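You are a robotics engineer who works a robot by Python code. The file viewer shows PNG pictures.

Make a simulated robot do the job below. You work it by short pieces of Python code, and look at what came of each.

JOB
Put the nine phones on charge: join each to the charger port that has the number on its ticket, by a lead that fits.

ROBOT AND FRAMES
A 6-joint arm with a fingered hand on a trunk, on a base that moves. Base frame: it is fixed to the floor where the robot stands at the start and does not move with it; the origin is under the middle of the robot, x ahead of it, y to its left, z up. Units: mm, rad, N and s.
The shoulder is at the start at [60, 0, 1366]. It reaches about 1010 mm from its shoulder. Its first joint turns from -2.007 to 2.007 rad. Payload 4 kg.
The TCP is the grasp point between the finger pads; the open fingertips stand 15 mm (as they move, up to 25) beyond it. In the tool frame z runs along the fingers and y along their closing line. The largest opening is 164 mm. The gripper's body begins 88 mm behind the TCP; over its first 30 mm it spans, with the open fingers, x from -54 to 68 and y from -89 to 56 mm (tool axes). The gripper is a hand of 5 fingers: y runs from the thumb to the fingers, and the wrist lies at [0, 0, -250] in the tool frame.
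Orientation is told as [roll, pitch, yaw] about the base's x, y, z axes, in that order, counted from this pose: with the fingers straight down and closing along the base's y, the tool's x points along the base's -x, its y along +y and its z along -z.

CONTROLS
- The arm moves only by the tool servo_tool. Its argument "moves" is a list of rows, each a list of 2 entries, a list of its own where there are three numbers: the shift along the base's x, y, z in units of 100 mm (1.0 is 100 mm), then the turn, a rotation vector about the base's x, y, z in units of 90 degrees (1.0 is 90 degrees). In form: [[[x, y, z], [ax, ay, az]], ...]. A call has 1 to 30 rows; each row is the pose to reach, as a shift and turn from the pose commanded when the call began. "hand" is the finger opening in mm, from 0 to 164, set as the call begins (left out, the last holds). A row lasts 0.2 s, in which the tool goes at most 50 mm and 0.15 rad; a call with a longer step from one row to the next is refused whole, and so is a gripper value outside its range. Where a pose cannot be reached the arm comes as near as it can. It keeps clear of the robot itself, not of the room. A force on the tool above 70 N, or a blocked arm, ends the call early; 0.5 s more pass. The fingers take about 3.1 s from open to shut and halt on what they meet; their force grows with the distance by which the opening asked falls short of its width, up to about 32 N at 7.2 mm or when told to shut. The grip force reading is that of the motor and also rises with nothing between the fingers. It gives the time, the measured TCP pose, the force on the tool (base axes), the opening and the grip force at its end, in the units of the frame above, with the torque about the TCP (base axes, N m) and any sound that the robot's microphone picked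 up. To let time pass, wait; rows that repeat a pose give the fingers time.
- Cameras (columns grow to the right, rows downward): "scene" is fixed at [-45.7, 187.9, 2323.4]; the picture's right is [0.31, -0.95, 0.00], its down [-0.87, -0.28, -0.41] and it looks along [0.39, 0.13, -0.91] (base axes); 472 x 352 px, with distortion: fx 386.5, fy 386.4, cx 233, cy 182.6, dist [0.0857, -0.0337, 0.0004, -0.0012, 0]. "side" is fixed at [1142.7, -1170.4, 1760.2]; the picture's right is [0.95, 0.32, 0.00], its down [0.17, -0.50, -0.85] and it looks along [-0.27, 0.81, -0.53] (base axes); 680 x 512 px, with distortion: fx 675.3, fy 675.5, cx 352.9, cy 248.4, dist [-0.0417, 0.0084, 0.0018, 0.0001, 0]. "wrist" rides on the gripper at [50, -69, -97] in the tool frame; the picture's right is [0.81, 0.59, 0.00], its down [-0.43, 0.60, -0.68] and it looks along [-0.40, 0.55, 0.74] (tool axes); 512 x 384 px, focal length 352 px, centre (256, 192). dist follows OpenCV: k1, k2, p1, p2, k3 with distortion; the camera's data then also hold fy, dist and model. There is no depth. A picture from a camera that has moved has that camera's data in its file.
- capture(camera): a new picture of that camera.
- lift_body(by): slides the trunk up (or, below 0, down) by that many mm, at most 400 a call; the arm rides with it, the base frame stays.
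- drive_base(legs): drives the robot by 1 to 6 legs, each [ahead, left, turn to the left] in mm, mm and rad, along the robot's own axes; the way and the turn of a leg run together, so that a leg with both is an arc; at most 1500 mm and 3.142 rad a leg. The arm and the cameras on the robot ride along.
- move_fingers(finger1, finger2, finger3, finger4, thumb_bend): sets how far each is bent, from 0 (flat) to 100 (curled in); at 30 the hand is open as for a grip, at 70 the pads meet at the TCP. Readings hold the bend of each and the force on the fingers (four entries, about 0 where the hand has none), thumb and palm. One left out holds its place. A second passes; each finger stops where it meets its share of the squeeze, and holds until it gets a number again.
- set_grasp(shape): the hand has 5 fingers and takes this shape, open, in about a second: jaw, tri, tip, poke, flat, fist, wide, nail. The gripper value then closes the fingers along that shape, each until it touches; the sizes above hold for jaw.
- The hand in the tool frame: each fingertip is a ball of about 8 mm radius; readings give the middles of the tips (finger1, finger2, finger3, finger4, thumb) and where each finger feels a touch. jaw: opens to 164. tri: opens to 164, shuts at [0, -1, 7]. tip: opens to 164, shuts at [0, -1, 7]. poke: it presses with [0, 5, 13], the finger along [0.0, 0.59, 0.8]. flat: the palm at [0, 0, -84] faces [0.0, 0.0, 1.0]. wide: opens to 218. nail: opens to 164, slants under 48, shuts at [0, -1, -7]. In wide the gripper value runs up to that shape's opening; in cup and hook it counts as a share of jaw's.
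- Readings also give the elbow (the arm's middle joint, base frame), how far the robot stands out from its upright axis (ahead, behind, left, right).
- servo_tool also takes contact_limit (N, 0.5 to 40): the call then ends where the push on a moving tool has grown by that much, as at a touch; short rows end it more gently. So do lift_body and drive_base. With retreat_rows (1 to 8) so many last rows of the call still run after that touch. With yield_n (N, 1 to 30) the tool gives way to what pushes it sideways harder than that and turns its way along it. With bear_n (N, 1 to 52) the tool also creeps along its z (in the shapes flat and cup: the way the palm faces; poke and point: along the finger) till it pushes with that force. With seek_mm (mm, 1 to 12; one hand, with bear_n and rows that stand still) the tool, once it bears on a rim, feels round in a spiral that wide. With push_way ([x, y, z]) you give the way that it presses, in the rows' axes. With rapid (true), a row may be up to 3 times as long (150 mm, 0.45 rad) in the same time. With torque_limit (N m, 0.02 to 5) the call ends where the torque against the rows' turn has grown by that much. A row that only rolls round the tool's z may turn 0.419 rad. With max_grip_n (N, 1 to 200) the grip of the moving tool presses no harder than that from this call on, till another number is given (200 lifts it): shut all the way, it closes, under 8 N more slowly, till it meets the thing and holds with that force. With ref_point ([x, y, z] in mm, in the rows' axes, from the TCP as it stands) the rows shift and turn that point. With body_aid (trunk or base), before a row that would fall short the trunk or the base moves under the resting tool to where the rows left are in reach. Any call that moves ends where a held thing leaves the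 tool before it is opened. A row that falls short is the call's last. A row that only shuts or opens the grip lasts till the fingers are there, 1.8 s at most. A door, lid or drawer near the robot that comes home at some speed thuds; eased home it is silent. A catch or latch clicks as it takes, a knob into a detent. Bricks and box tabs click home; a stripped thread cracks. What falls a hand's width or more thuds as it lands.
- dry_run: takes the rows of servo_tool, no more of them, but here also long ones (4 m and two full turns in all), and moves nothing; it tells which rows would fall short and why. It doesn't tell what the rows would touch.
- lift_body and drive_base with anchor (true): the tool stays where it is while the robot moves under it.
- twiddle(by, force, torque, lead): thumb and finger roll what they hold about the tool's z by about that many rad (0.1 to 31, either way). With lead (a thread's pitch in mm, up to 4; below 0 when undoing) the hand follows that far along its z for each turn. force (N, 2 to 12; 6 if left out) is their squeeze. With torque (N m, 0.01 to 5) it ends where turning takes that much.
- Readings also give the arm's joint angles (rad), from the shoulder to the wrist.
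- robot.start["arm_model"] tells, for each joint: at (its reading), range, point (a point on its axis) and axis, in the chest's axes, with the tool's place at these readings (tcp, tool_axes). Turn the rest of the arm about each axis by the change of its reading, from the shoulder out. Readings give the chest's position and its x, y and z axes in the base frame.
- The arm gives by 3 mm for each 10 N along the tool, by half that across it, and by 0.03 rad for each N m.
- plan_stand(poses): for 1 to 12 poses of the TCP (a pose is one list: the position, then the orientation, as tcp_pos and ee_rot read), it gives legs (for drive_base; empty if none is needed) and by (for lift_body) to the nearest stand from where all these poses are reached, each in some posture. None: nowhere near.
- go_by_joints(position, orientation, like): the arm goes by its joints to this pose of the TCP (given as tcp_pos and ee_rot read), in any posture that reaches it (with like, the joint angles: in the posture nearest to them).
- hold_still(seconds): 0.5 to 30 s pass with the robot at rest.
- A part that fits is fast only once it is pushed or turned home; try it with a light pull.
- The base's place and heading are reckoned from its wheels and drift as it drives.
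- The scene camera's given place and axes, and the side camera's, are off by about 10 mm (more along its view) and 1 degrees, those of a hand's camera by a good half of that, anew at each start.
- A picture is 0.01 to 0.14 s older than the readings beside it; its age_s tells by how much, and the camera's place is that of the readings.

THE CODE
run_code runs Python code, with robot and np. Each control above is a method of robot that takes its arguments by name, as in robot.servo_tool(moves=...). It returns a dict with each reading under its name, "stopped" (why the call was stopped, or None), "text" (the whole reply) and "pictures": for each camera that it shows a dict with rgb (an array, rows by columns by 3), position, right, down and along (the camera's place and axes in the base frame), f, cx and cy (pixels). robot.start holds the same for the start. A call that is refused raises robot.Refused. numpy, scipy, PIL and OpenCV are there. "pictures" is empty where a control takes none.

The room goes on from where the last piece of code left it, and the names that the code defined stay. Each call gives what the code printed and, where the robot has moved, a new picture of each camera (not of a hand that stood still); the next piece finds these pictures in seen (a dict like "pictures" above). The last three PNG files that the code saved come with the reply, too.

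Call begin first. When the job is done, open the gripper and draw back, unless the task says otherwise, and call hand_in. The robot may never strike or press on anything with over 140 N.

Request:
begin()

```text
The code runs in /workdir/runs/start0.
time: 0.0
tcp_pos: [440.0, -240.0, 1229.5]
ee_rot: [-0.001, 0.002, 0.001]
wrist_force: [-0.8, -0.1, -0.3]
ft_torque: [-0.04, -0.02, 0.03]
grip_width: 164.0
finger_force: 0.1
shape: jaw
bend: [30.0, 30.0, 30.0, 30.0, 30.0]
finger forces: [0.0, 0.0, 0.1, 0.1, 0.0, 0.1]
fingertips: [[84.7, -27.4, 7.5], [52.7, 73.0, 7.1], [-52.4, 73.2, 7.1], [-85.1, -27.2, 6.9], [-0.6, -89.9, 7.8]]
joint angles: [0.565, 0.204, 0.0, 2.047, 0.0, 0.89, -2.136]
elbow: [151.5, -60.0, 1704.8]
trunk travel left (down, up): [-894.0, 96.0]
robot x, y, heading: [-2.4, 0.4, 0.003]
stands out: [536.0, 308.0, 308.0, 339.0]
chest position: [3.1, -0.8, 1365.0]
chest axes: [[1.0, 0.0, -0.0009], [0.0, 1.0, -0.0001], [0.0009, 0.0001, 1.0]]
at 0 s; pictures: scene, wrist, side
```

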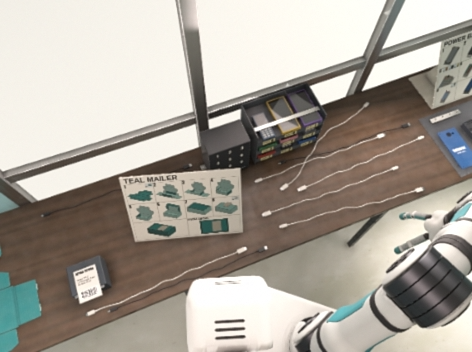

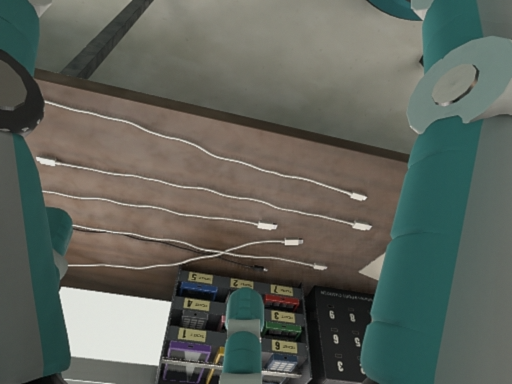

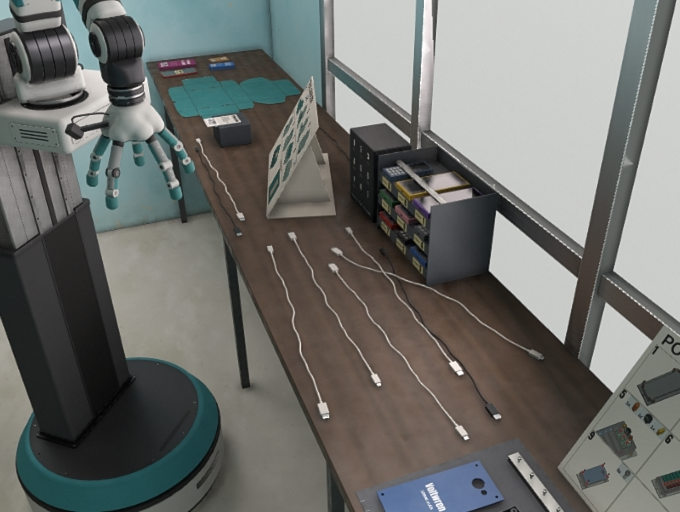

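```python
from PIL import Image
import cv2, json
print(robot.start.keys())
for k,v in robot.start['pictures'].items():
    print(k, {a:(b if a!='rgb' else b.shape) for a,b in v.items()})
print(robot.start['arm_model'])
def up(img, name, box=None, s=3):
    im=Image.fromarray(img)
    if box: im=im.crop(box)
    im=im.resize((int(im.width*s),int(im.height*s)),Image.LANCZOS); im.save(name)
P=robot.start['pictures']
up(P['scene']['rgb'],'a.png',None,3)
up(P['side']['rgb'],'b.png',None,2.2)
up(P['wrist']['rgb'],'c.png',None,3)
```

```text
dict_keys(['stopped', 'text', 'time', 'tcp_pos', 'ee_rot', 'wrist_force', 'ft_torque', 'grip_width', 'finger_force', 'shape', 'bend', 'finger forces', 'fingertips', 'joint angles', 'elbow', 'trunk travel left (down, up)', 'robot x, y, heading', 'stands out', 'chest position', 'chest axes', 'pictures', 'arm_model'])
scene {'position': array([ -45.7,  187.9, 2323.4]), 'right': array([ 0.3087, -0.9512,  0.    ]), 'down': array([-0.8656, -0.2809, -0.4145]), 'along': array([ 0.3943,  0.128 , -0.91  ]), 'f': 386.5, 'cx': 233.0, 'cy': 182.6, 'fy': 386.4, 'dist': array([ 0.0857, -0.0337,  0.0004, -0.0012,  0.    ]), 'model': 'radial', 'age_s': 0.086, 'rgb': (352, 472, 3)}
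wrist {'position': array([ 389.1, -310.5, 1326.2]), 'right': array([-8.103e-01,  5.860e-01, -1.000e-04]), 'down': array([0.4311, 0.5962, 0.6773]), 'along': array([ 0.397 ,  0.5488, -0.7357]), 'f': 352.1, 'cx': 256.0, 'cy': 192.0, 'age_s': 0.036, 'rgb': (384, 512, 3)}
side {'position': array([ 1142.7, -1170.4,  1760.2]), 'right': array([0.9471, 0.3209, 0.    ]), 'down': array([ 0.1689, -0.4987, -0.8502]), 'along': array([-0.2728,  0.8052, -0.5265]), 'f': 675.3, 'cx': 352.9, 'cy': 248.4, 'fy': 675.5, 'dist': array([-0.0417,  0.0084,  0.0018,  0.0001,  0.    ]), 'model': 'radial', 'age_s': 0.062, 'rgb': (512, 680, 3)}
{'at': [0.56496, 0.20368, 0.0, 2.04762, -0.00017, 0.89012, -2.13558], 'range': [[-1.95477, 1.95477], [-0.31416, 2.70526], [0.0, 0.0], [0.03491, 2.56563], [-2.86234, 2.86234], [-1.41372, 1.41372], [-3.00197, 3.00197]], 'point': [[58.9, -0.1, -99.6], [58.8, -0.1, 0.4], [76.8, -11.6, 104.0], [151.0, -58.8, 338.0], [256.7, -125.7, 287.0], [437.3, -240.1, 114.2], [437.3, -240.1, 44.2]], 'axis': [[0.0009, 0.0001, -1.0], [0.5354, 0.8446, 0.0005], [0.0, 0.0, 0.0], [0.5354, 0.8446, 0.0005], [0.657, -0.4161, -0.6287], [0.5353, 0.8446, 0.0005], [0.0009, 0.0, -1.0]], 'slides': [False, False, False, False, False, False, False], 'tcp': [437.5, -240.1, -135.8], 'tool_axes': [[-1.0, 0.0, -0.0009], [0.0, 1.0, 0.0], [0.0009, 0.0, -1.0]]}
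at 0 s; pictures: a.png, b.png, c.png
```

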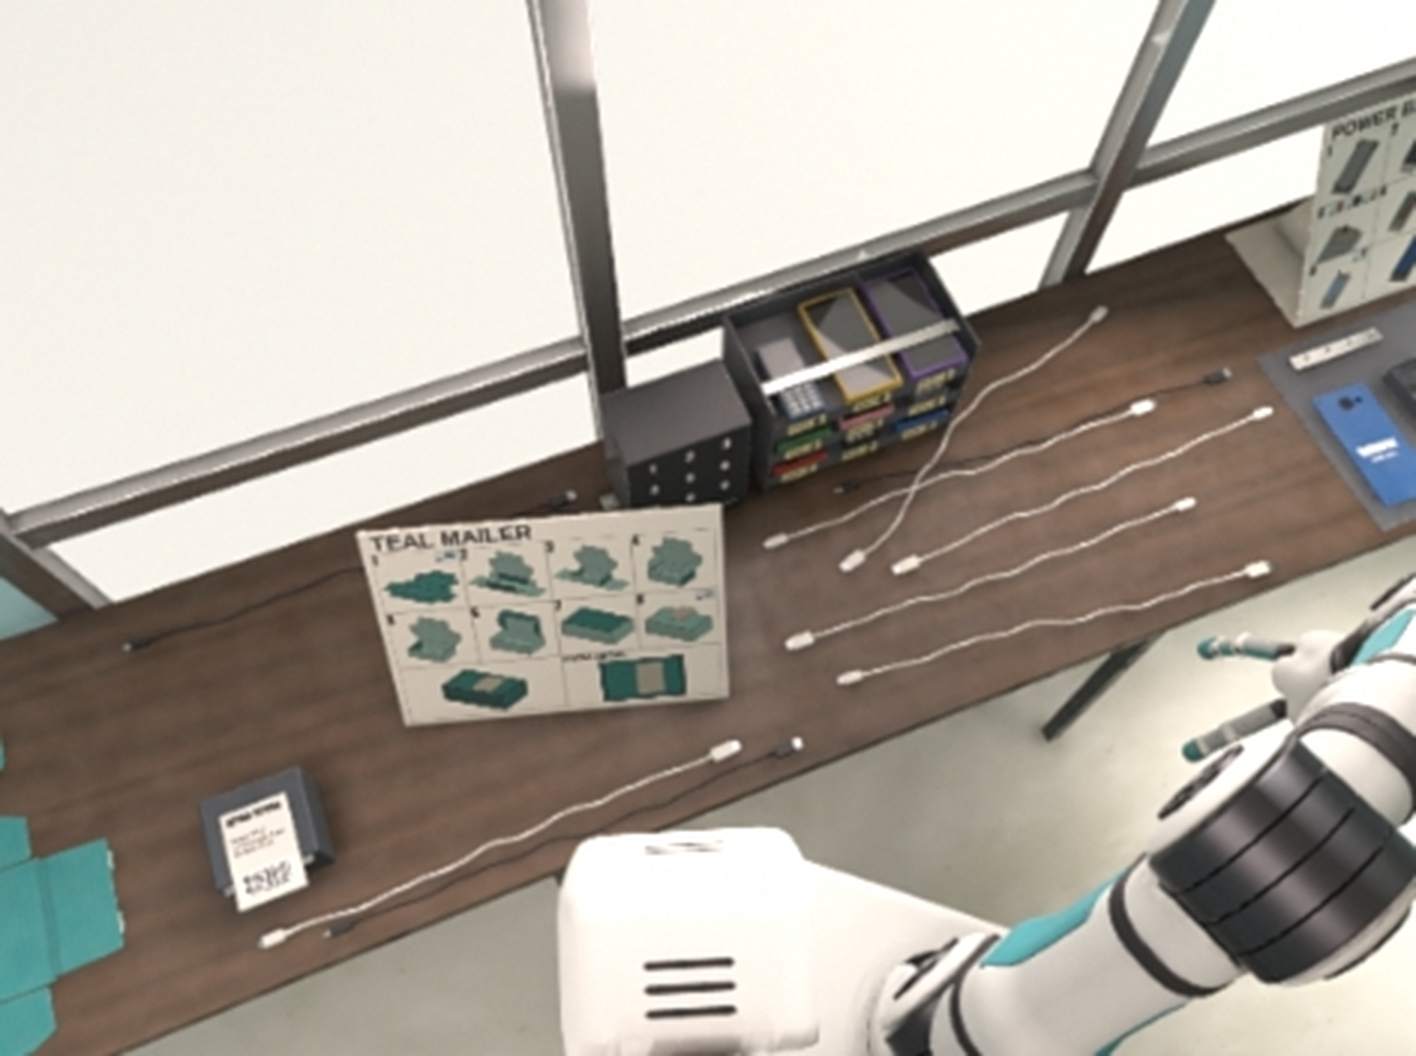

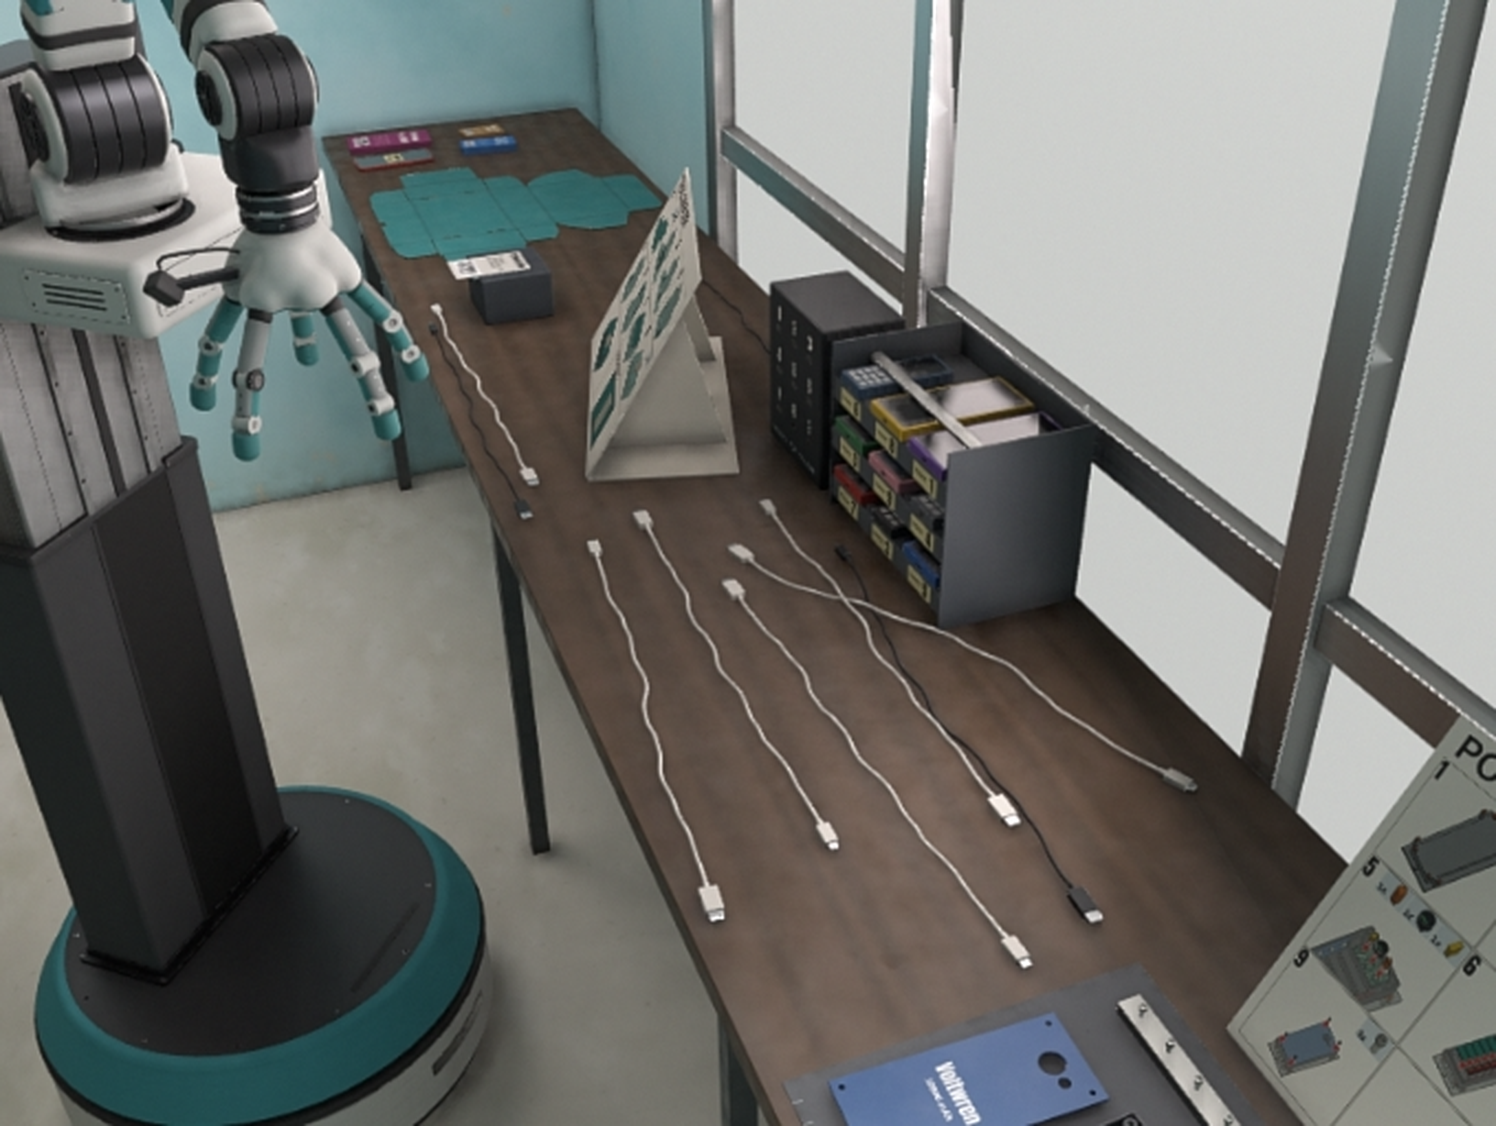

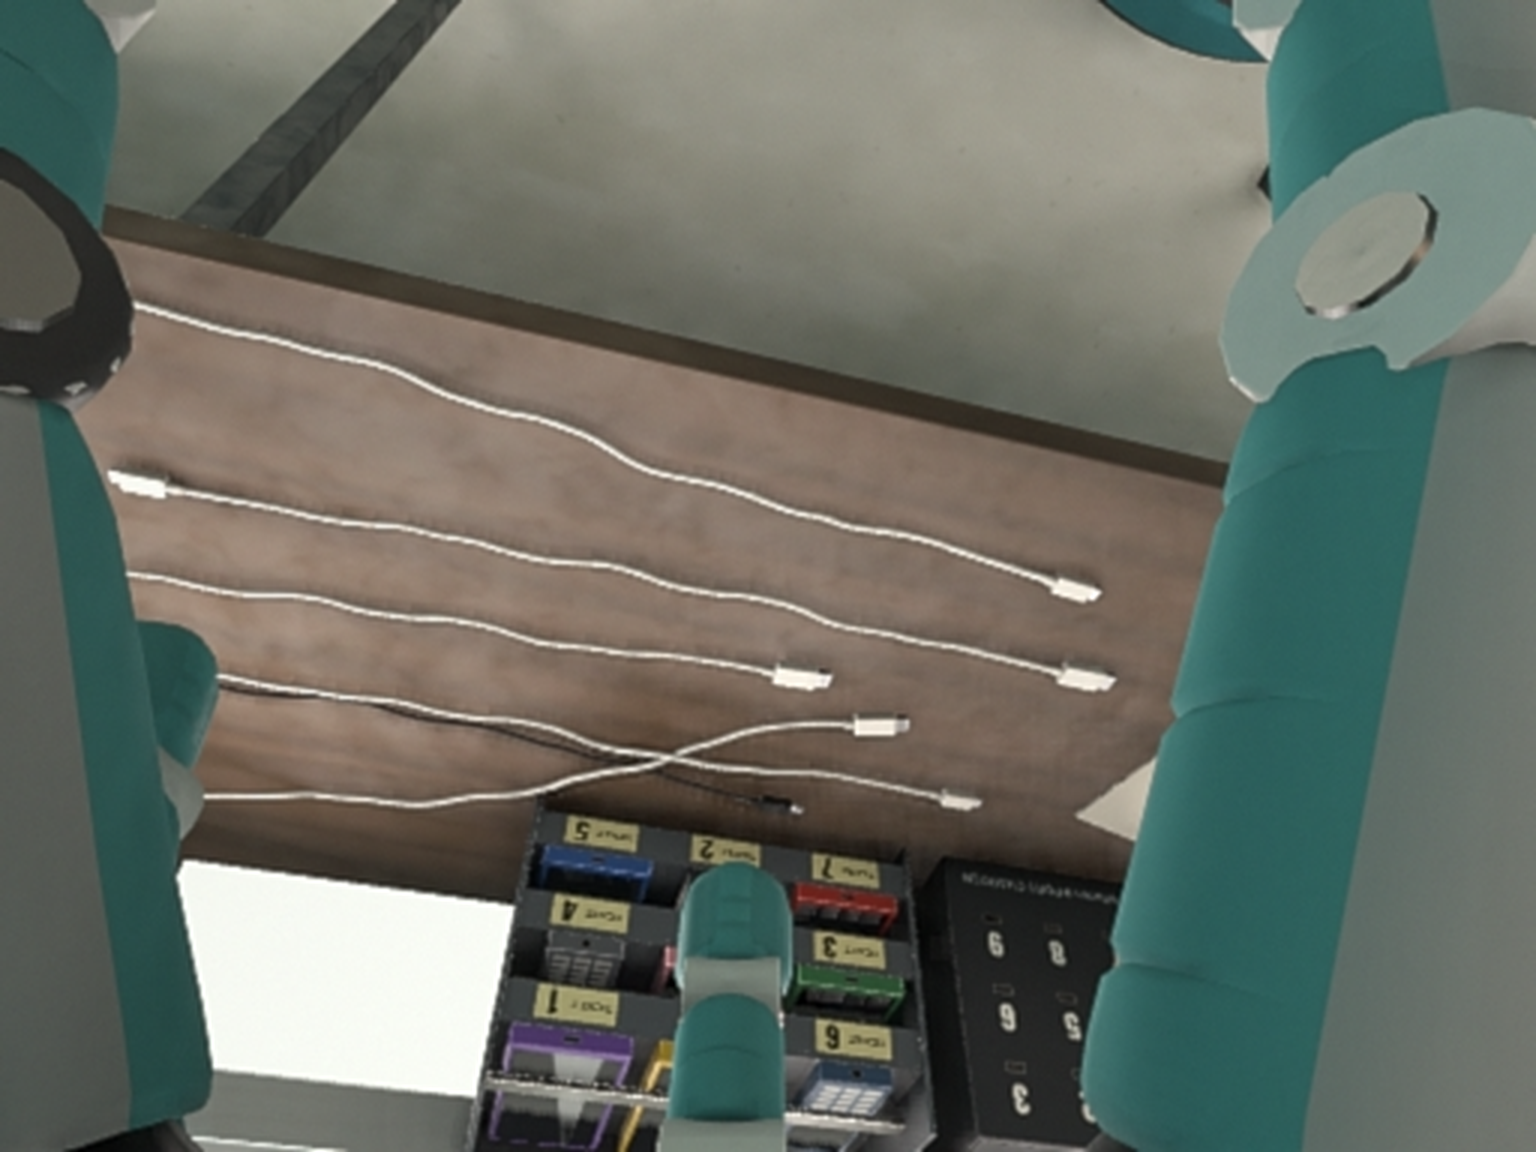

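```python
from scipy.spatial.transform import Rotation as Rot
import time
np.set_printoptions(precision=2, suppress=True, linewidth=160)
def camK(c):
    return np.array([[c['f'],0,c['cx']],[0,c.get('fy',c['f']),c['cy']],[0,0,1.]]), np.array(c.get('dist',np.zeros(5)),float)
def camR(c): return np.array([c['right'],c['down'],c['along']],float)
def ray(c,uv):
    K,d=camK(c)
    p=cv2.undistortPoints(np.array([[uv]],float),K,d)[0,0]
    r=camR(c).T@np.array([p[0],p[1],1.]); return np.array(c['position'],float), r/np.linalg.norm(r)
def proj(c,X):
    K,d=camK(c); X=np.atleast_2d(np.array(X,float))
    Xc=(X-np.array(c['position']))@camR(c).T
    return cv2.projectPoints(Xc,np.zeros(3),np.zeros(3),K,d)[0][:,0,:].squeeze()
def onz(c,uv,z):
    o,r=ray(c,uv); return o+r*(z-o[2])/r[2]
def onplane(c,uv,p0,n):
    o,r=ray(c,uv); return o+r*((np.array(p0)-o)@n)/(r@n)
def tri(obs):
    A=np.zeros((3,3));b=np.zeros(3);rs=[]
    for c,uv in obs:
        o,r=ray(c,uv);M=np.eye(3)-np.outer(r,r);A+=M;b+=M@o;rs.append((o,M))
    X=np.linalg.solve(A,b); return X,[round(float(np.linalg.norm(M@(X-o))),1) for o,M in rs]
S,D,W=P['scene'],P['side'],P['wrist']
pts={'L1 left':[(S,(850/3,678/3)),(D,(594/2.2,548/2.2)),(W,(1075/3,590/3))],
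'L2 left':[(S,(799/3,641/3)),(D,(642/2.2,519/2.2)),(W,(1085/3,678/3))],
'L3 left':[(S,(905/3,566/3)),(D,(733/2.2,589/2.2)),(W,(800/3,678/3))],
'L4 left':[(S,(852/3,561/3)),(D,(740/2.2,552/2.2)),(W,(880/3,725/3))],
'L5 left':[(S,(775/3,541/3)),(D,(767/2.2,507/2.2)),(W,(958/3,800/3))],
'L6 left':[(S,(847/3,487/3)),(D,(842/2.2,551/2.2)),(W,(780/3,805/3))],
'L1 r':[(S,(1257/3,570/3)),(D,(711/2.2,902/2.2))],
'L2 r':[(S,(1183/3,505/3)),(D,(827/2.2,835/2.2)),(W,(140/3,485/3))],
'L3 r':[(S,(1261/3,413/3)),(D,(1016/2.2,950/2.2))],
'L4 r':[(S,(1098/3,315/3)),(D,(1180/2.2,779/2.2))],
'L5 r':[(S,(1142/3,408/3)),(D,(1003/2.2,809/2.2))],
'L6 r':[(S,(1217/3,377/3)),(D,(1085/2.2,902/2.2))],
'L7 r':[(S,(724/3,750/3)),(D,(529/2.2,476/2.2))],
'L8 r':[(S,(789/3,746/3)),(D,(523/2.2,509/2.2))],
'L7 l':[(S,(272/3,938/3)),(D,(437/2.2,311/2.2))],
'L8 l':[(S,(338/3,929/3)),(D,(433/2.2,328/2.2))],
'chg top FL':[(S,(622/3,463/3)),(D,(771/2.2,284/2.2))],
'chg top FR':[(S,(751/3,422/3)),(D,(824/2.2,340/2.2))],
'chg top BL':[(S,(603/3,396/3)),(D,(848/2.2,271/2.2))],
'rack top FR':[(S,(978/3,345/3)),(D,(949/2.2,456/2.2))],
'rack top BR':[(S,(927/3,253/3)),(D,(1094/2.2,428/2.2))],
'rack top BL':[(S,(724/3,315/3)),(D,(962/2.2,323/2.2))],
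'sign BR':[(S,(729/3,697/3)),(D,(587/2.2,478/2.2))],
'sign TR':[(S,(722/3,506/3)),(D,(701/2.2,280/2.2))],
'sign TL':[(S,(358/3,531/3)),(D,(688/2.2,168/2.2))],
'sign BL':[(S,(406/3,725/3)),(D,(591/2.2,352/2.2))],
'sign base back R':[(D,(738/2.2,471/2.2)),(W,(1077/3,816/3))],
}
for k,v in pts.items(): print(k,*tri(v))
```

```text
L1 left [480.92 145.24 860.3 ] [9.9, 7.4, 15.8]
L2 left [508.87 221.99 861.24] [9.6, 7.8, 15.6]
L3 left [660.29 113.75 861.16] [10.3, 5.3, 13.8]
L4 left [643.28 184.51 862.98] [9.6, 4.9, 12.9]
L5 left [640.48 292.64 862.3 ] [10.4, 6.2, 14.8]
L6 left [752.29 220.6  863.62] [9.9, 3.0, 11.6]
L1 r [ 798.84 -336.52  850.65] [3.5, 3.5]
L2 r [ 869.91 -227.84  859.2 ] [8.9, 4.1, 10.4]
L3 r [1051.23 -310.54  852.57] [4.5, 4.5]
L4 r [1154.05  -58.5   853.67] [6.6, 6.6]
L5 r [1008.05 -148.48  853.52] [4.4, 4.4]
L6 r [1094.96 -242.15  853.8 ] [6.0, 6.0]
L7 r [327.05 274.5  855.5 ] [1.8, 1.8]
L8 r [358.02 196.72 856.27] [1.4, 1.4]
L7 l [-53.62 716.15 852.94] [5.2, 5.2]
L8 l [-20.99 646.16 856.91] [4.2, 4.2]
chg top FL [ 576.71  488.9  1063.48] [3.6, 3.6]
chg top FR [ 686.17  356.08 1057.8 ] [2.5, 2.5]
chg top BL [ 658.9   543.5  1069.68] [1.3, 1.3]
rack top FR [ 887.39  112.19 1061.69] [1.4, 1.4]
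rack top BR [1013.09  210.37 1063.62] [4.9, 4.9]
rack top BL [ 828.72  437.28 1064.41] [0.2, 0.2]
sign BR [397.72 290.47 856.  ] [0.1, 0.1]
sign TR [ 536.23  348.42 1114.79] [0.9, 0.9]
sign TL [ 371.84  730.02 1120.11] [4.4, 4.4]
sign BL [231.07 676.3  841.79] [7.2, 7.2]
sign base back R [584.08 335.61 880.81] [5.0, 5.0]
at 0 s; pictures: none, as the robot has not moved
```

```python
for sh in ['tri','tip','nail']:
    r=robot.set_grasp(shape=sh)
    print(sh, r['grip_width'], r['bend'], r['fingertips'])
    for h in [30,12]:
        r=robot.servo_tool(moves=[[[0,0,0],[0,0,0]]]*3,hand=h)
        r=robot.hold_still(seconds=1.5)
        print(sh,h, r['grip_width'], r['bend'], r['fingertips'])
    c=robot.capture(camera='wrist')['pictures']['wrist']; d=robot.capture(camera='side')['pictures']['side']
    a=Image.fromarray(c['rgb']).resize((768,576),Image.LANCZOS); b=Image.fromarray(d['rgb']).crop((30,40,250,260)).resize((576,576),Image.LANCZOS)
    im=Image.new('RGB',(768+576,576)); im.paste(a,(0,0)); im.paste(b,(768,0)); im.save(f'sh_{sh}.png')
print(r['text'])
```

```text
tri 164.0 [8.0, 30.0, 30.0, 8.0, 30.0] [[109.1, -34.6, -7.1], [52.7, 73.0, 7.1], [-52.4, 73.2, 7.1], [-109.7, -35.3, -7.5], [-0.6, -89.9, 7.8]]
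tri 30 30.2 [6.0, 63.0, 63.0, 6.0, 63.0] [[108.5, -34.2, -8.2], [13.6, 19.0, 6.1], [-14.0, 19.0, 7.2], [-109.2, -35.7, -8.2], [-0.5, -23.3, 7.2]]
tri 12 12.2 [0.0, 67.0, 67.0, 0.0, 67.0] [[112.2, -36.4, -10.3], [8.3, 10.2, 6.0], [-7.9, 11.5, 5.7], [-111.1, -35.8, -10.0], [0.3, -13.3, 5.8]]
tip 155.1 [0.0, 31.0, 31.0, 0.0, 32.0] [[112.2, -36.4, -10.3], [52.2, 70.2, 8.2], [-52.4, 70.2, 7.6], [-111.1, -35.8, -10.0], [-0.2, -90.0, 7.6]]
tip 30 30.1 [0.0, 63.0, 63.0, 0.0, 63.0] [[113.1, -37.2, -10.7], [14.8, 19.0, 7.1], [-14.4, 19.2, 6.9], [-112.9, -37.1, -11.2], [0.3, -23.1, 7.0]]
tip 12 12.4 [0.0, 67.0, 67.0, 0.0, 67.0] [[111.6, -36.8, -10.9], [7.9, 10.9, 6.4], [-8.5, 11.0, 5.7], [-111.6, -37.0, -11.4], [-0.4, -14.2, 6.0]]
nail 156.7 [0.0, 31.0, 31.0, 0.0, 32.0] [[111.6, -36.8, -10.9], [50.7, 69.7, 9.3], [-51.5, 69.4, 8.1], [-111.6, -37.0, -11.4], [-0.4, -89.7, 7.0]]
nail 30 30.6 [0.0, 68.0, 68.0, 0.0, 56.0] [[111.5, -36.0, -8.7], [14.3, 19.5, -6.6], [-13.7, 19.3, -7.1], [-110.9, -35.6, -9.6], [-0.4, -22.9, -8.3]]
nail 12 12.1 [0.0, 73.0, 73.0, 0.0, 61.0] [[112.0, -36.4, -9.7], [7.9, 11.3, -6.7], [-7.2, 10.0, -8.0], [-112.0, -35.9, -10.2], [-0.4, -13.4, -8.1]]
time: 27.6
tcp_pos: [438.0, -239.1, 1229.1]
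ee_rot: [-0.001, 0.002, 0.001]
wrist_force: [0.0, 0.6, 0.0]
mean force: [0.15, -0.03, -0.19]
ft_torque: [0.0, 0.02, -0.01]
grip_width: 12.1
finger_force: 0.2
shape: nail
bend: [0.0, 73.0, 73.0, 0.0, 61.0]
finger forces: [0.0, 0.1, 0.0, 0.0, 0.0, 0.0]
fingertips: [[112.0, -36.4, -9.7], [7.9, 11.3, -6.7], [-7.2, 10.0, -8.0], [-112.0, -35.9, -10.2], [-0.4, -13.4, -8.1]]
joint angles: [0.565, 0.201, 0.0, 2.049, 0.0, 0.892, -2.136]
elbow: [153.3, -59.8, 1703.7]
trunk travel left (down, up): [-894.0, 96.0]
robot x, y, heading: [-2.4, 0.4, 0.003]
stands out: [564.0, 308.0, 308.0, 336.0]
chest position: [3.1, -0.8, 1365.0]
chest axes: [[1.0, 0.0, -0.0009], [0.0, 1.0, -0.0001], [0.0009, 0.0001, 1.0]]
at 28 s; pictures: scene, wrist, side, sh_tri.png, sh_tip.png, sh_nail.png
```

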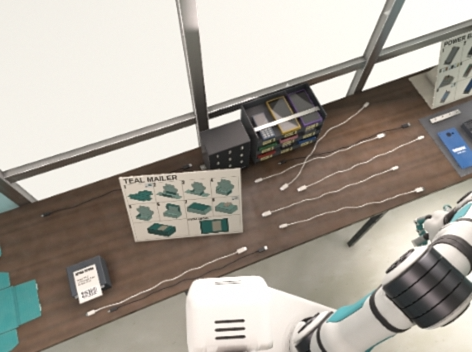

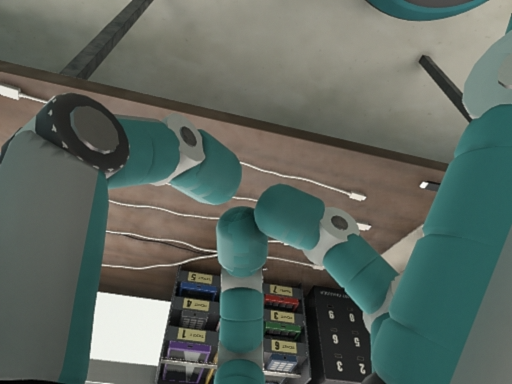

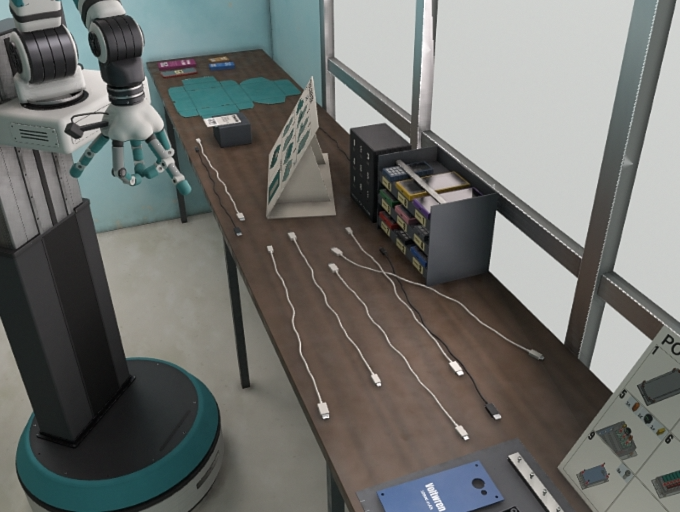

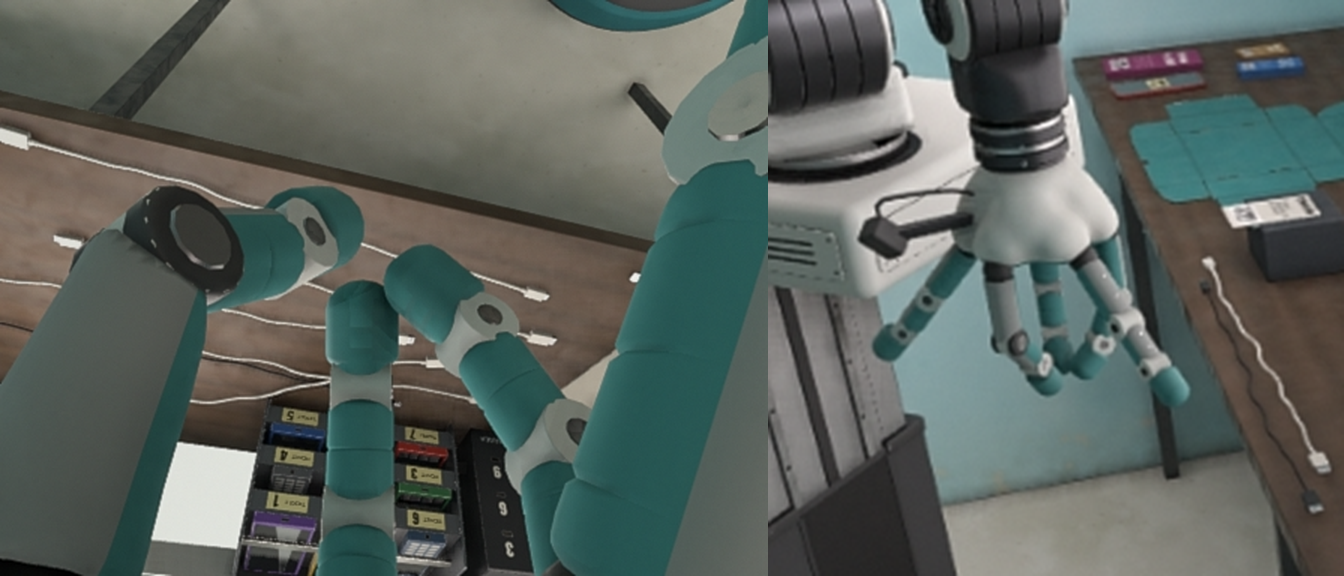

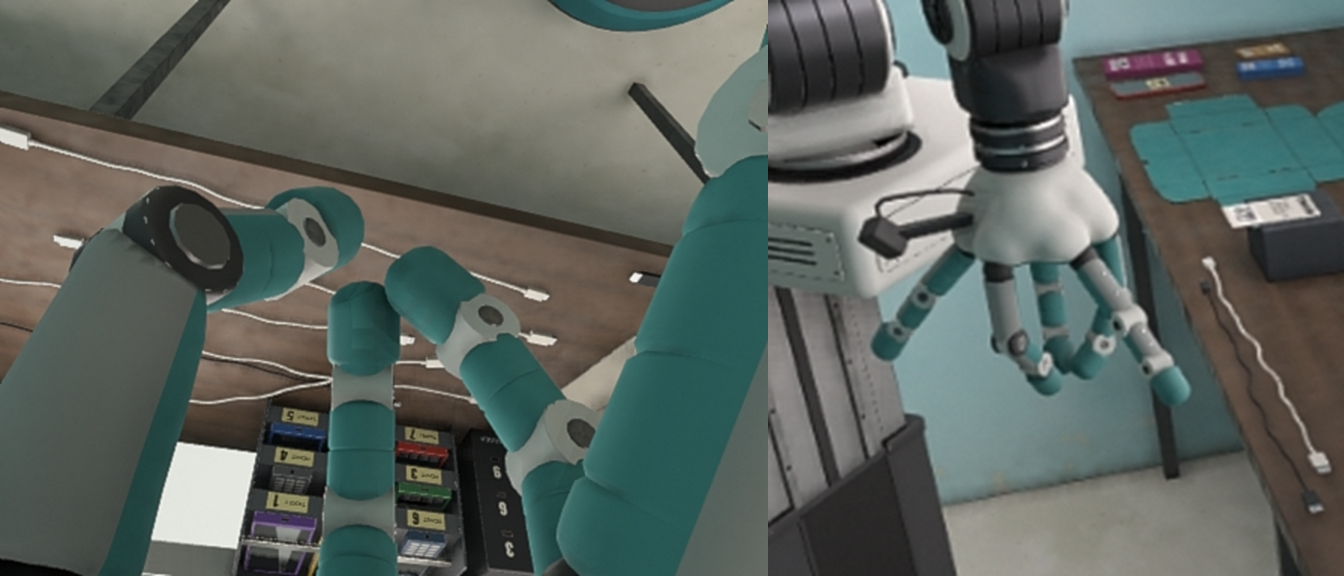

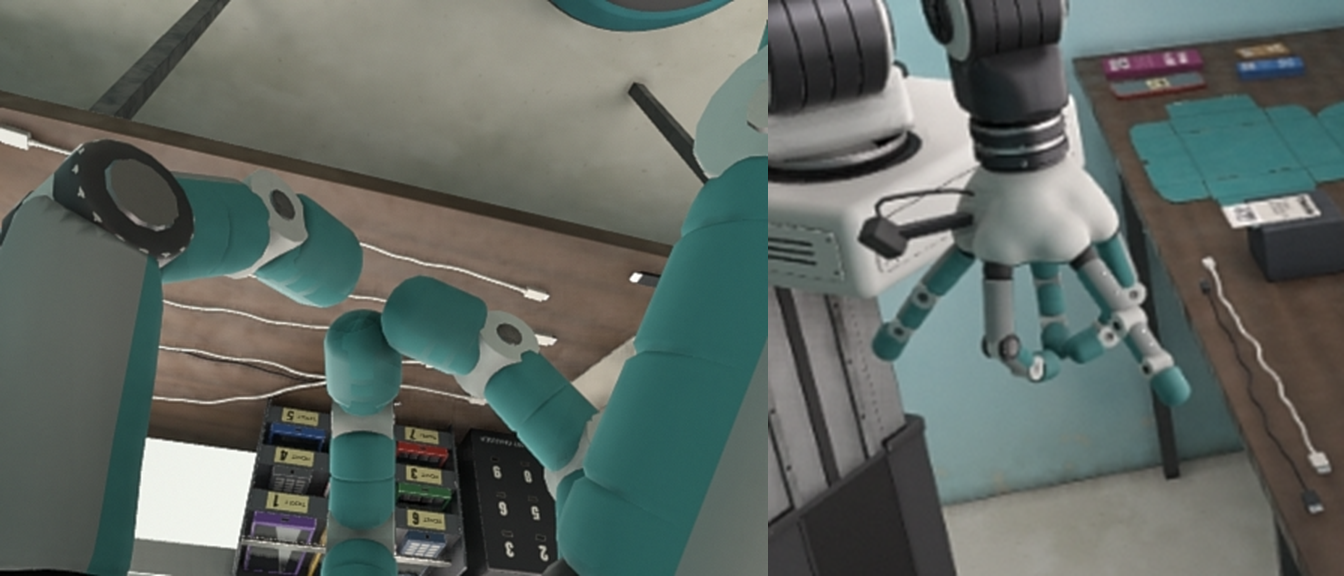

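```python
r=robot.set_grasp(shape='tip')
for b in [20,40,50,60,70,80,90,100]:
    r=robot.move_fingers(finger1=b,finger4=b)
    print(b, r['bend'], r['fingertips'], r['finger forces'])
r=robot.hold_still(seconds=1)
print(r['bend'], r['fingertips'], r['finger forces'])
def two(name):
    c=robot.capture(camera='wrist')['pictures']['wrist']; d=robot.capture(camera='side')['pictures']['side']
    a=Image.fromarray(c['rgb']).resize((768,576),Image.LANCZOS); b=Image.fromarray(d['rgb']).crop((30,40,250,260)).resize((576,576),Image.LANCZOS)
    im=Image.new('RGB',(768+576,576)); im.paste(a,(0,0)); im.paste(b,(768,0)); im.save(name)
two('a.png')
for b in [50,60,64,67]:
    r=robot.move_fingers(finger2=b,finger3=b,thumb_bend=b)
    print(b, r['bend'], r['fingertips'], r['finger forces'], r['grip_width'])
two('b.png')
print(r['text'])
```

```text
20 [19.0, 30.0, 30.0, 20.0, 30.0] [[98.0, -32.1, 0.7], [53.1, 72.8, 5.7], [-52.6, 73.3, 7.7], [-97.7, -31.9, 0.1], [0.3, -90.4, 6.5]] [0.0, 0.0, 0.0, 0.0, 0.1, 0.0]
40 [37.0, 30.0, 30.0, 37.0, 30.0] [[71.3, -23.0, 7.2], [53.1, 72.8, 5.7], [-52.6, 73.3, 7.7], [-72.1, -24.2, 7.5], [0.3, -90.4, 6.5]] [0.1, 0.0, 0.0, 0.0, 0.0, 0.0]
50 [50.0, 30.0, 30.0, 50.0, 31.0] [[47.2, -14.5, 5.9], [53.1, 72.8, 5.7], [-52.6, 73.3, 7.7], [-47.5, -15.3, 6.8], [0.3, -90.4, 6.5]] [0.0, 0.0, 0.0, 0.1, 0.0, 0.1]
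60 [60.0, 30.0, 30.0, 59.0, 32.0] [[28.3, -8.8, 5.7], [53.1, 72.8, 5.7], [-52.6, 73.3, 7.7], [-27.6, -8.9, 7.1], [0.3, -90.4, 6.5]] [0.0, 0.1, 0.0, 0.0, 0.0, 0.1]
70 [67.0, 30.0, 30.0, 68.0, 32.0] [[10.2, -4.2, 7.9], [53.1, 72.8, 5.7], [-52.6, 73.3, 7.7], [-11.4, -3.2, 8.8], [0.3, -90.4, 6.5]] [0.0, 0.0, 0.0, 0.0, 0.0, 0.0]
80 [72.0, 30.0, 30.0, 73.0, 32.0] [[6.7, 1.0, 3.0], [53.1, 72.8, 5.7], [-52.6, 73.3, 7.7], [-5.2, 1.1, 2.0], [0.3, -90.4, 6.5]] [0.0, 0.1, 0.1, 0.0, 0.0, 0.0]
90 [73.0, 30.0, 30.0, 73.0, 32.0] [[5.7, 2.1, 1.6], [53.1, 72.8, 5.7], [-52.6, 73.3, 7.7], [-5.2, 2.5, 1.7], [0.3, -90.4, 6.5]] [0.0, 0.0, 0.1, 0.1, 0.1, 0.1]
100 [73.0, 30.0, 30.0, 73.0, 32.0] [[5.7, 2.1, 1.6], [53.1, 72.8, 5.7], [-52.6, 73.3, 7.7], [-4.0, 3.3, 1.1], [0.3, -90.4, 6.5]] [0.1, 0.0, 0.0, 0.0, 0.0, 0.1]
[73.0, 30.0, 30.0, 73.0, 32.0] [[5.7, 2.1, 1.6], [53.1, 72.8, 5.7], [-52.6, 73.3, 7.7], [-4.0, 3.3, 1.1], [0.3, -90.4, 6.5]] [0.0, 0.0, 0.0, 0.0, 0.0, 0.1]
50 [73.0, 46.0, 46.0, 73.0, 50.0] [[5.7, 2.1, 1.6], [33.8, 44.7, 8.6], [-33.3, 45.5, 8.4], [-4.0, 3.3, 1.1], [0.4, -49.1, 7.5]] [0.1, 0.0, 0.1, 0.0, 0.0, 0.1] 37.1
60 [73.0, 60.0, 60.0, 73.0, 60.0] [[5.7, 2.1, 1.6], [17.0, 23.5, 7.3], [-17.0, 23.9, 6.8], [-4.0, 3.3, 1.1], [-0.3, -28.4, 5.1]] [0.1, 0.0, 0.1, 0.1, 0.0, 0.0] 16.6
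64 [73.0, 64.0, 64.0, 73.0, 64.0] [[5.7, 2.1, 1.6], [11.8, 16.7, 8.2], [-11.6, 17.3, 6.3], [-4.0, 3.3, 1.1], [0.5, -19.7, 6.9]] [0.1, 0.0, 0.0, 0.1, 0.0, 0.0] 8.5
67 [73.0, 65.0, 65.0, 73.0, 67.0] [[5.7, 2.1, 1.6], [9.6, 14.5, 8.5], [-9.7, 13.5, 7.9], [-3.5, 2.3, 1.3], [-0.5, -14.0, 7.0]] [0.1, 0.0, 0.0, 0.1, 0.0, 0.1] 2.7
time: 41.8
tcp_pos: [438.0, -239.1, 1229.1]
ee_rot: [-0.001, 0.002, 0.001]
wrist_force: [0.6, -0.1, -0.1]
mean force: [-0.29, -0.2, -0.1]
ft_torque: [-0.03, 0.02, 0.01]
grip_width: 2.7
finger_force: 0.1
shape: fingers
bend: [73.0, 65.0, 65.0, 73.0, 67.0]
finger forces: [0.1, 0.0, 0.0, 0.1, 0.0, 0.1]
fingertips: [[5.7, 2.1, 1.6], [9.6, 14.5, 8.5], [-9.7, 13.5, 7.9], [-3.5, 2.3, 1.3], [-0.5, -14.0, 7.0]]
joint angles: [0.565, 0.201, 0.0, 2.049, 0.0, 0.892, -2.136]
elbow: [153.3, -59.8, 1703.7]
trunk travel left (down, up): [-894.0, 96.0]
robot x, y, heading: [-2.4, 0.4, 0.003]
stands out: [500.0, 308.0, 308.0, 336.0]
chest position: [3.1, -0.8, 1365.0]
chest axes: [[1.0, 0.0, -0.0009], [0.0, 1.0, -0.0001], [0.0009, 0.0001, 1.0]]
at 42 s; pictures: scene, wrist, side, a.png, b.png
```

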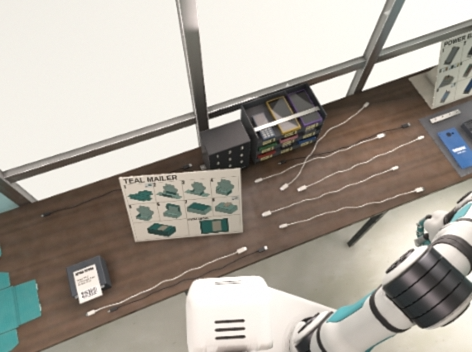

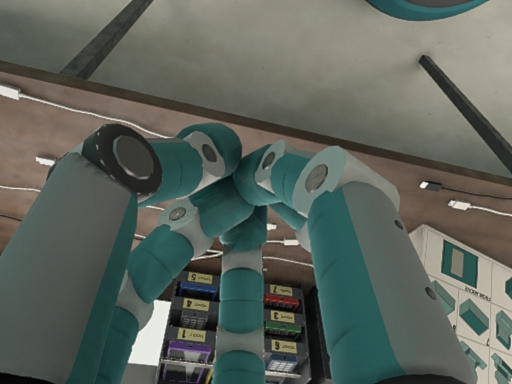

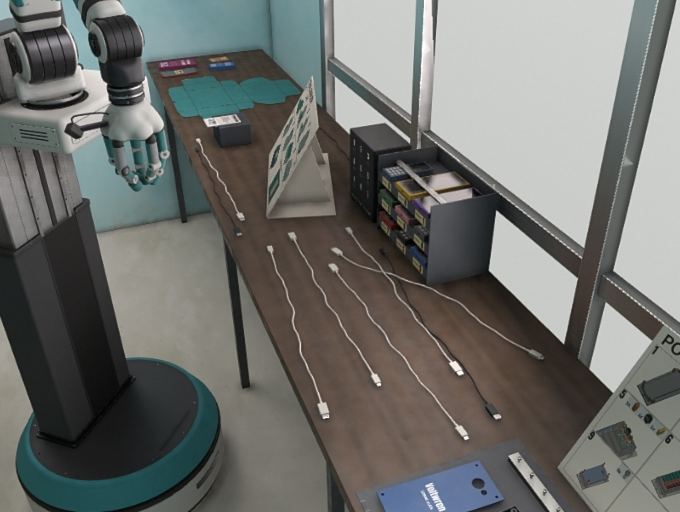

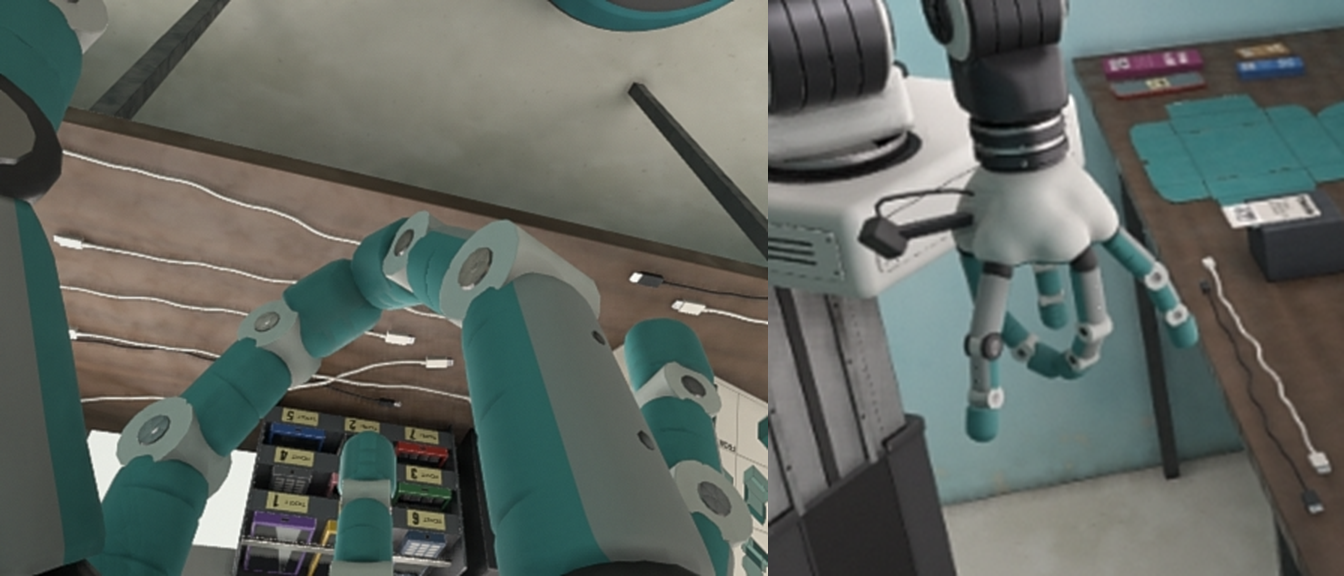

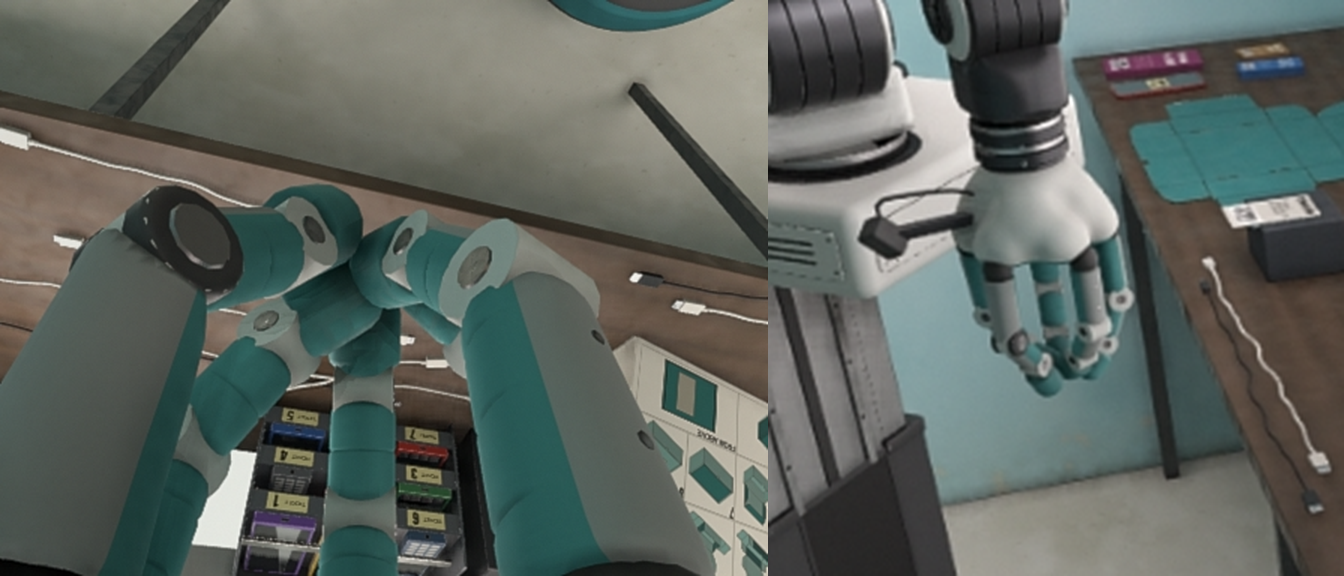

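```python
r=robot.set_grasp(shape='jaw')
print(r['bend'], r['fingertips'])
for b in [70,80,90,100]:
    r=robot.move_fingers(finger4=b)
    r=robot.hold_still(seconds=0.5)
    print(b, r['bend'], r['fingertips'], r['finger forces'])
for b in [70,80,90,100]:
    r=robot.move_fingers(finger1=b)
    r=robot.hold_still(seconds=0.5)
    print(b, r['bend'], r['fingertips'], r['finger forces'])
two('a.png')
for b in [50,60,64,67]:
    r=robot.move_fingers(finger2=b,finger3=b,thumb_bend=b)
    r=robot.hold_still(seconds=0.5)
    print(b, r['bend'], r['fingertips'], r['finger forces'], r['grip_width'])
two('b.png')
r=robot.set_grasp(shape='jaw')
r=robot.set_grasp(shape='poke'); r=robot.hold_still(seconds=1.5)
print('poke',r['bend'], r['fingertips'])
two('c.png')
```

```text
[31.0, 31.0, 31.0, 31.0, 33.0] [[82.3, -26.3, 7.5], [52.0, 70.1, 7.2], [-52.0, 71.4, 7.5], [-82.7, -27.2, 7.0], [0.1, -88.8, 6.9]]
70 [30.0, 30.0, 30.0, 63.0, 32.0] [[86.7, -28.2, 6.8], [52.7, 72.4, 6.7], [-52.5, 72.8, 6.9], [-17.1, -5.7, 9.7], [0.0, -90.0, 5.4]] [0.0, 0.1, 0.0, 0.0, 0.0, 0.0]
80 [30.0, 30.0, 30.0, 80.0, 32.0] [[86.7, -28.2, 6.8], [52.7, 72.4, 6.7], [-52.5, 72.8, 6.9], [8.2, 3.4, -9.1], [0.0, -90.0, 5.4]] [0.0, 0.0, 0.1, 0.0, 0.0, 0.1]
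90 [30.0, 30.0, 30.0, 90.0, 33.0] [[86.7, -28.2, 6.8], [52.7, 72.4, 6.7], [-52.5, 72.8, 6.9], [16.7, 6.7, -27.0], [0.0, -90.0, 5.4]] [0.0, 0.0, 0.0, 0.0, 0.1, 0.0]
100 [30.0, 30.0, 30.0, 100.0, 33.0] [[86.7, -28.2, 6.8], [52.7, 72.4, 6.7], [-52.5, 72.8, 6.9], [20.0, 7.5, -47.5], [0.0, -90.0, 5.4]] [0.0, 0.1, 0.0, 0.1, 0.1, 0.0]
70 [64.0, 30.0, 30.0, 100.0, 33.0] [[16.8, -5.4, 10.8], [52.7, 72.4, 6.7], [-52.5, 72.8, 6.9], [20.0, 7.5, -47.5], [0.0, -90.0, 5.4]] [0.0, 0.1, 0.0, 0.0, 0.0, 0.1]
80 [80.0, 30.0, 30.0, 100.0, 33.0] [[-8.2, 2.1, -8.1], [52.7, 72.4, 6.7], [-52.5, 72.8, 6.9], [20.0, 7.5, -47.5], [0.0, -90.0, 5.4]] [0.0, 0.0, 0.0, 0.0, 0.0, 0.0]
90 [87.0, 30.0, 30.0, 100.0, 33.0] [[-14.3, 4.7, -22.9], [52.7, 72.4, 6.7], [-52.5, 72.8, 6.9], [20.1, 6.6, -49.5], [0.0, -90.0, 5.4]] [0.0, 0.0, 0.1, 0.0, 0.0, 0.0]
100 [90.0, 30.0, 30.0, 100.0, 33.0] [[-14.8, 4.4, -27.2], [52.7, 72.4, 6.7], [-52.5, 72.8, 6.9], [20.5, 6.8, -52.7], [0.0, -90.0, 5.4]] [0.0, 0.0, 0.0, 0.0, 0.0, 0.0]
50 [90.0, 50.0, 50.0, 100.0, 50.0] [[-14.8, 4.4, -27.2], [29.3, 39.9, 6.9], [-28.8, 40.3, 7.4], [20.5, 6.8, -52.7], [0.7, -47.8, 7.2]] [0.0, 0.1, 0.0, 0.0, 0.1, 0.0] 50.3
60 [90.0, 60.0, 60.0, 100.0, 60.0] [[-14.8, 4.4, -27.2], [16.1, 23.1, 7.1], [-16.3, 23.0, 6.5], [20.5, 6.8, -52.7], [-0.3, -29.6, 6.7]] [0.0, 0.1, 0.0, 0.0, 0.1, 0.0] 35.3
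64 [90.0, 64.0, 64.0, 100.0, 65.0] [[-14.8, 4.4, -27.2], [10.8, 17.9, 7.0], [-12.5, 16.0, 6.3], [20.5, 6.8, -52.7], [-0.2, -17.9, 4.9]] [0.1, 0.0, 0.0, 0.0, 0.0, 0.1] 27.6
67 [90.0, 67.0, 67.0, 100.0, 69.0] [[-14.8, 4.4, -27.2], [7.9, 11.6, 6.2], [-8.6, 12.3, 7.0], [20.5, 6.8, -52.7], [0.2, -12.9, 4.7]] [0.0, 0.0, 0.0, 0.0, 0.1, 0.0] 24.9
poke [76.0, 75.0, 75.0, 76.0, 84.0] [[25.5, -9.8, -31.7], [15.5, 22.3, -32.2], [-15.4, 21.8, -32.1], [-25.3, -7.6, -31.9], [0.1, -0.4, 6.5]]
at 66 s; pictures: scene, wrist, side, a.png, b.png, c.png
```

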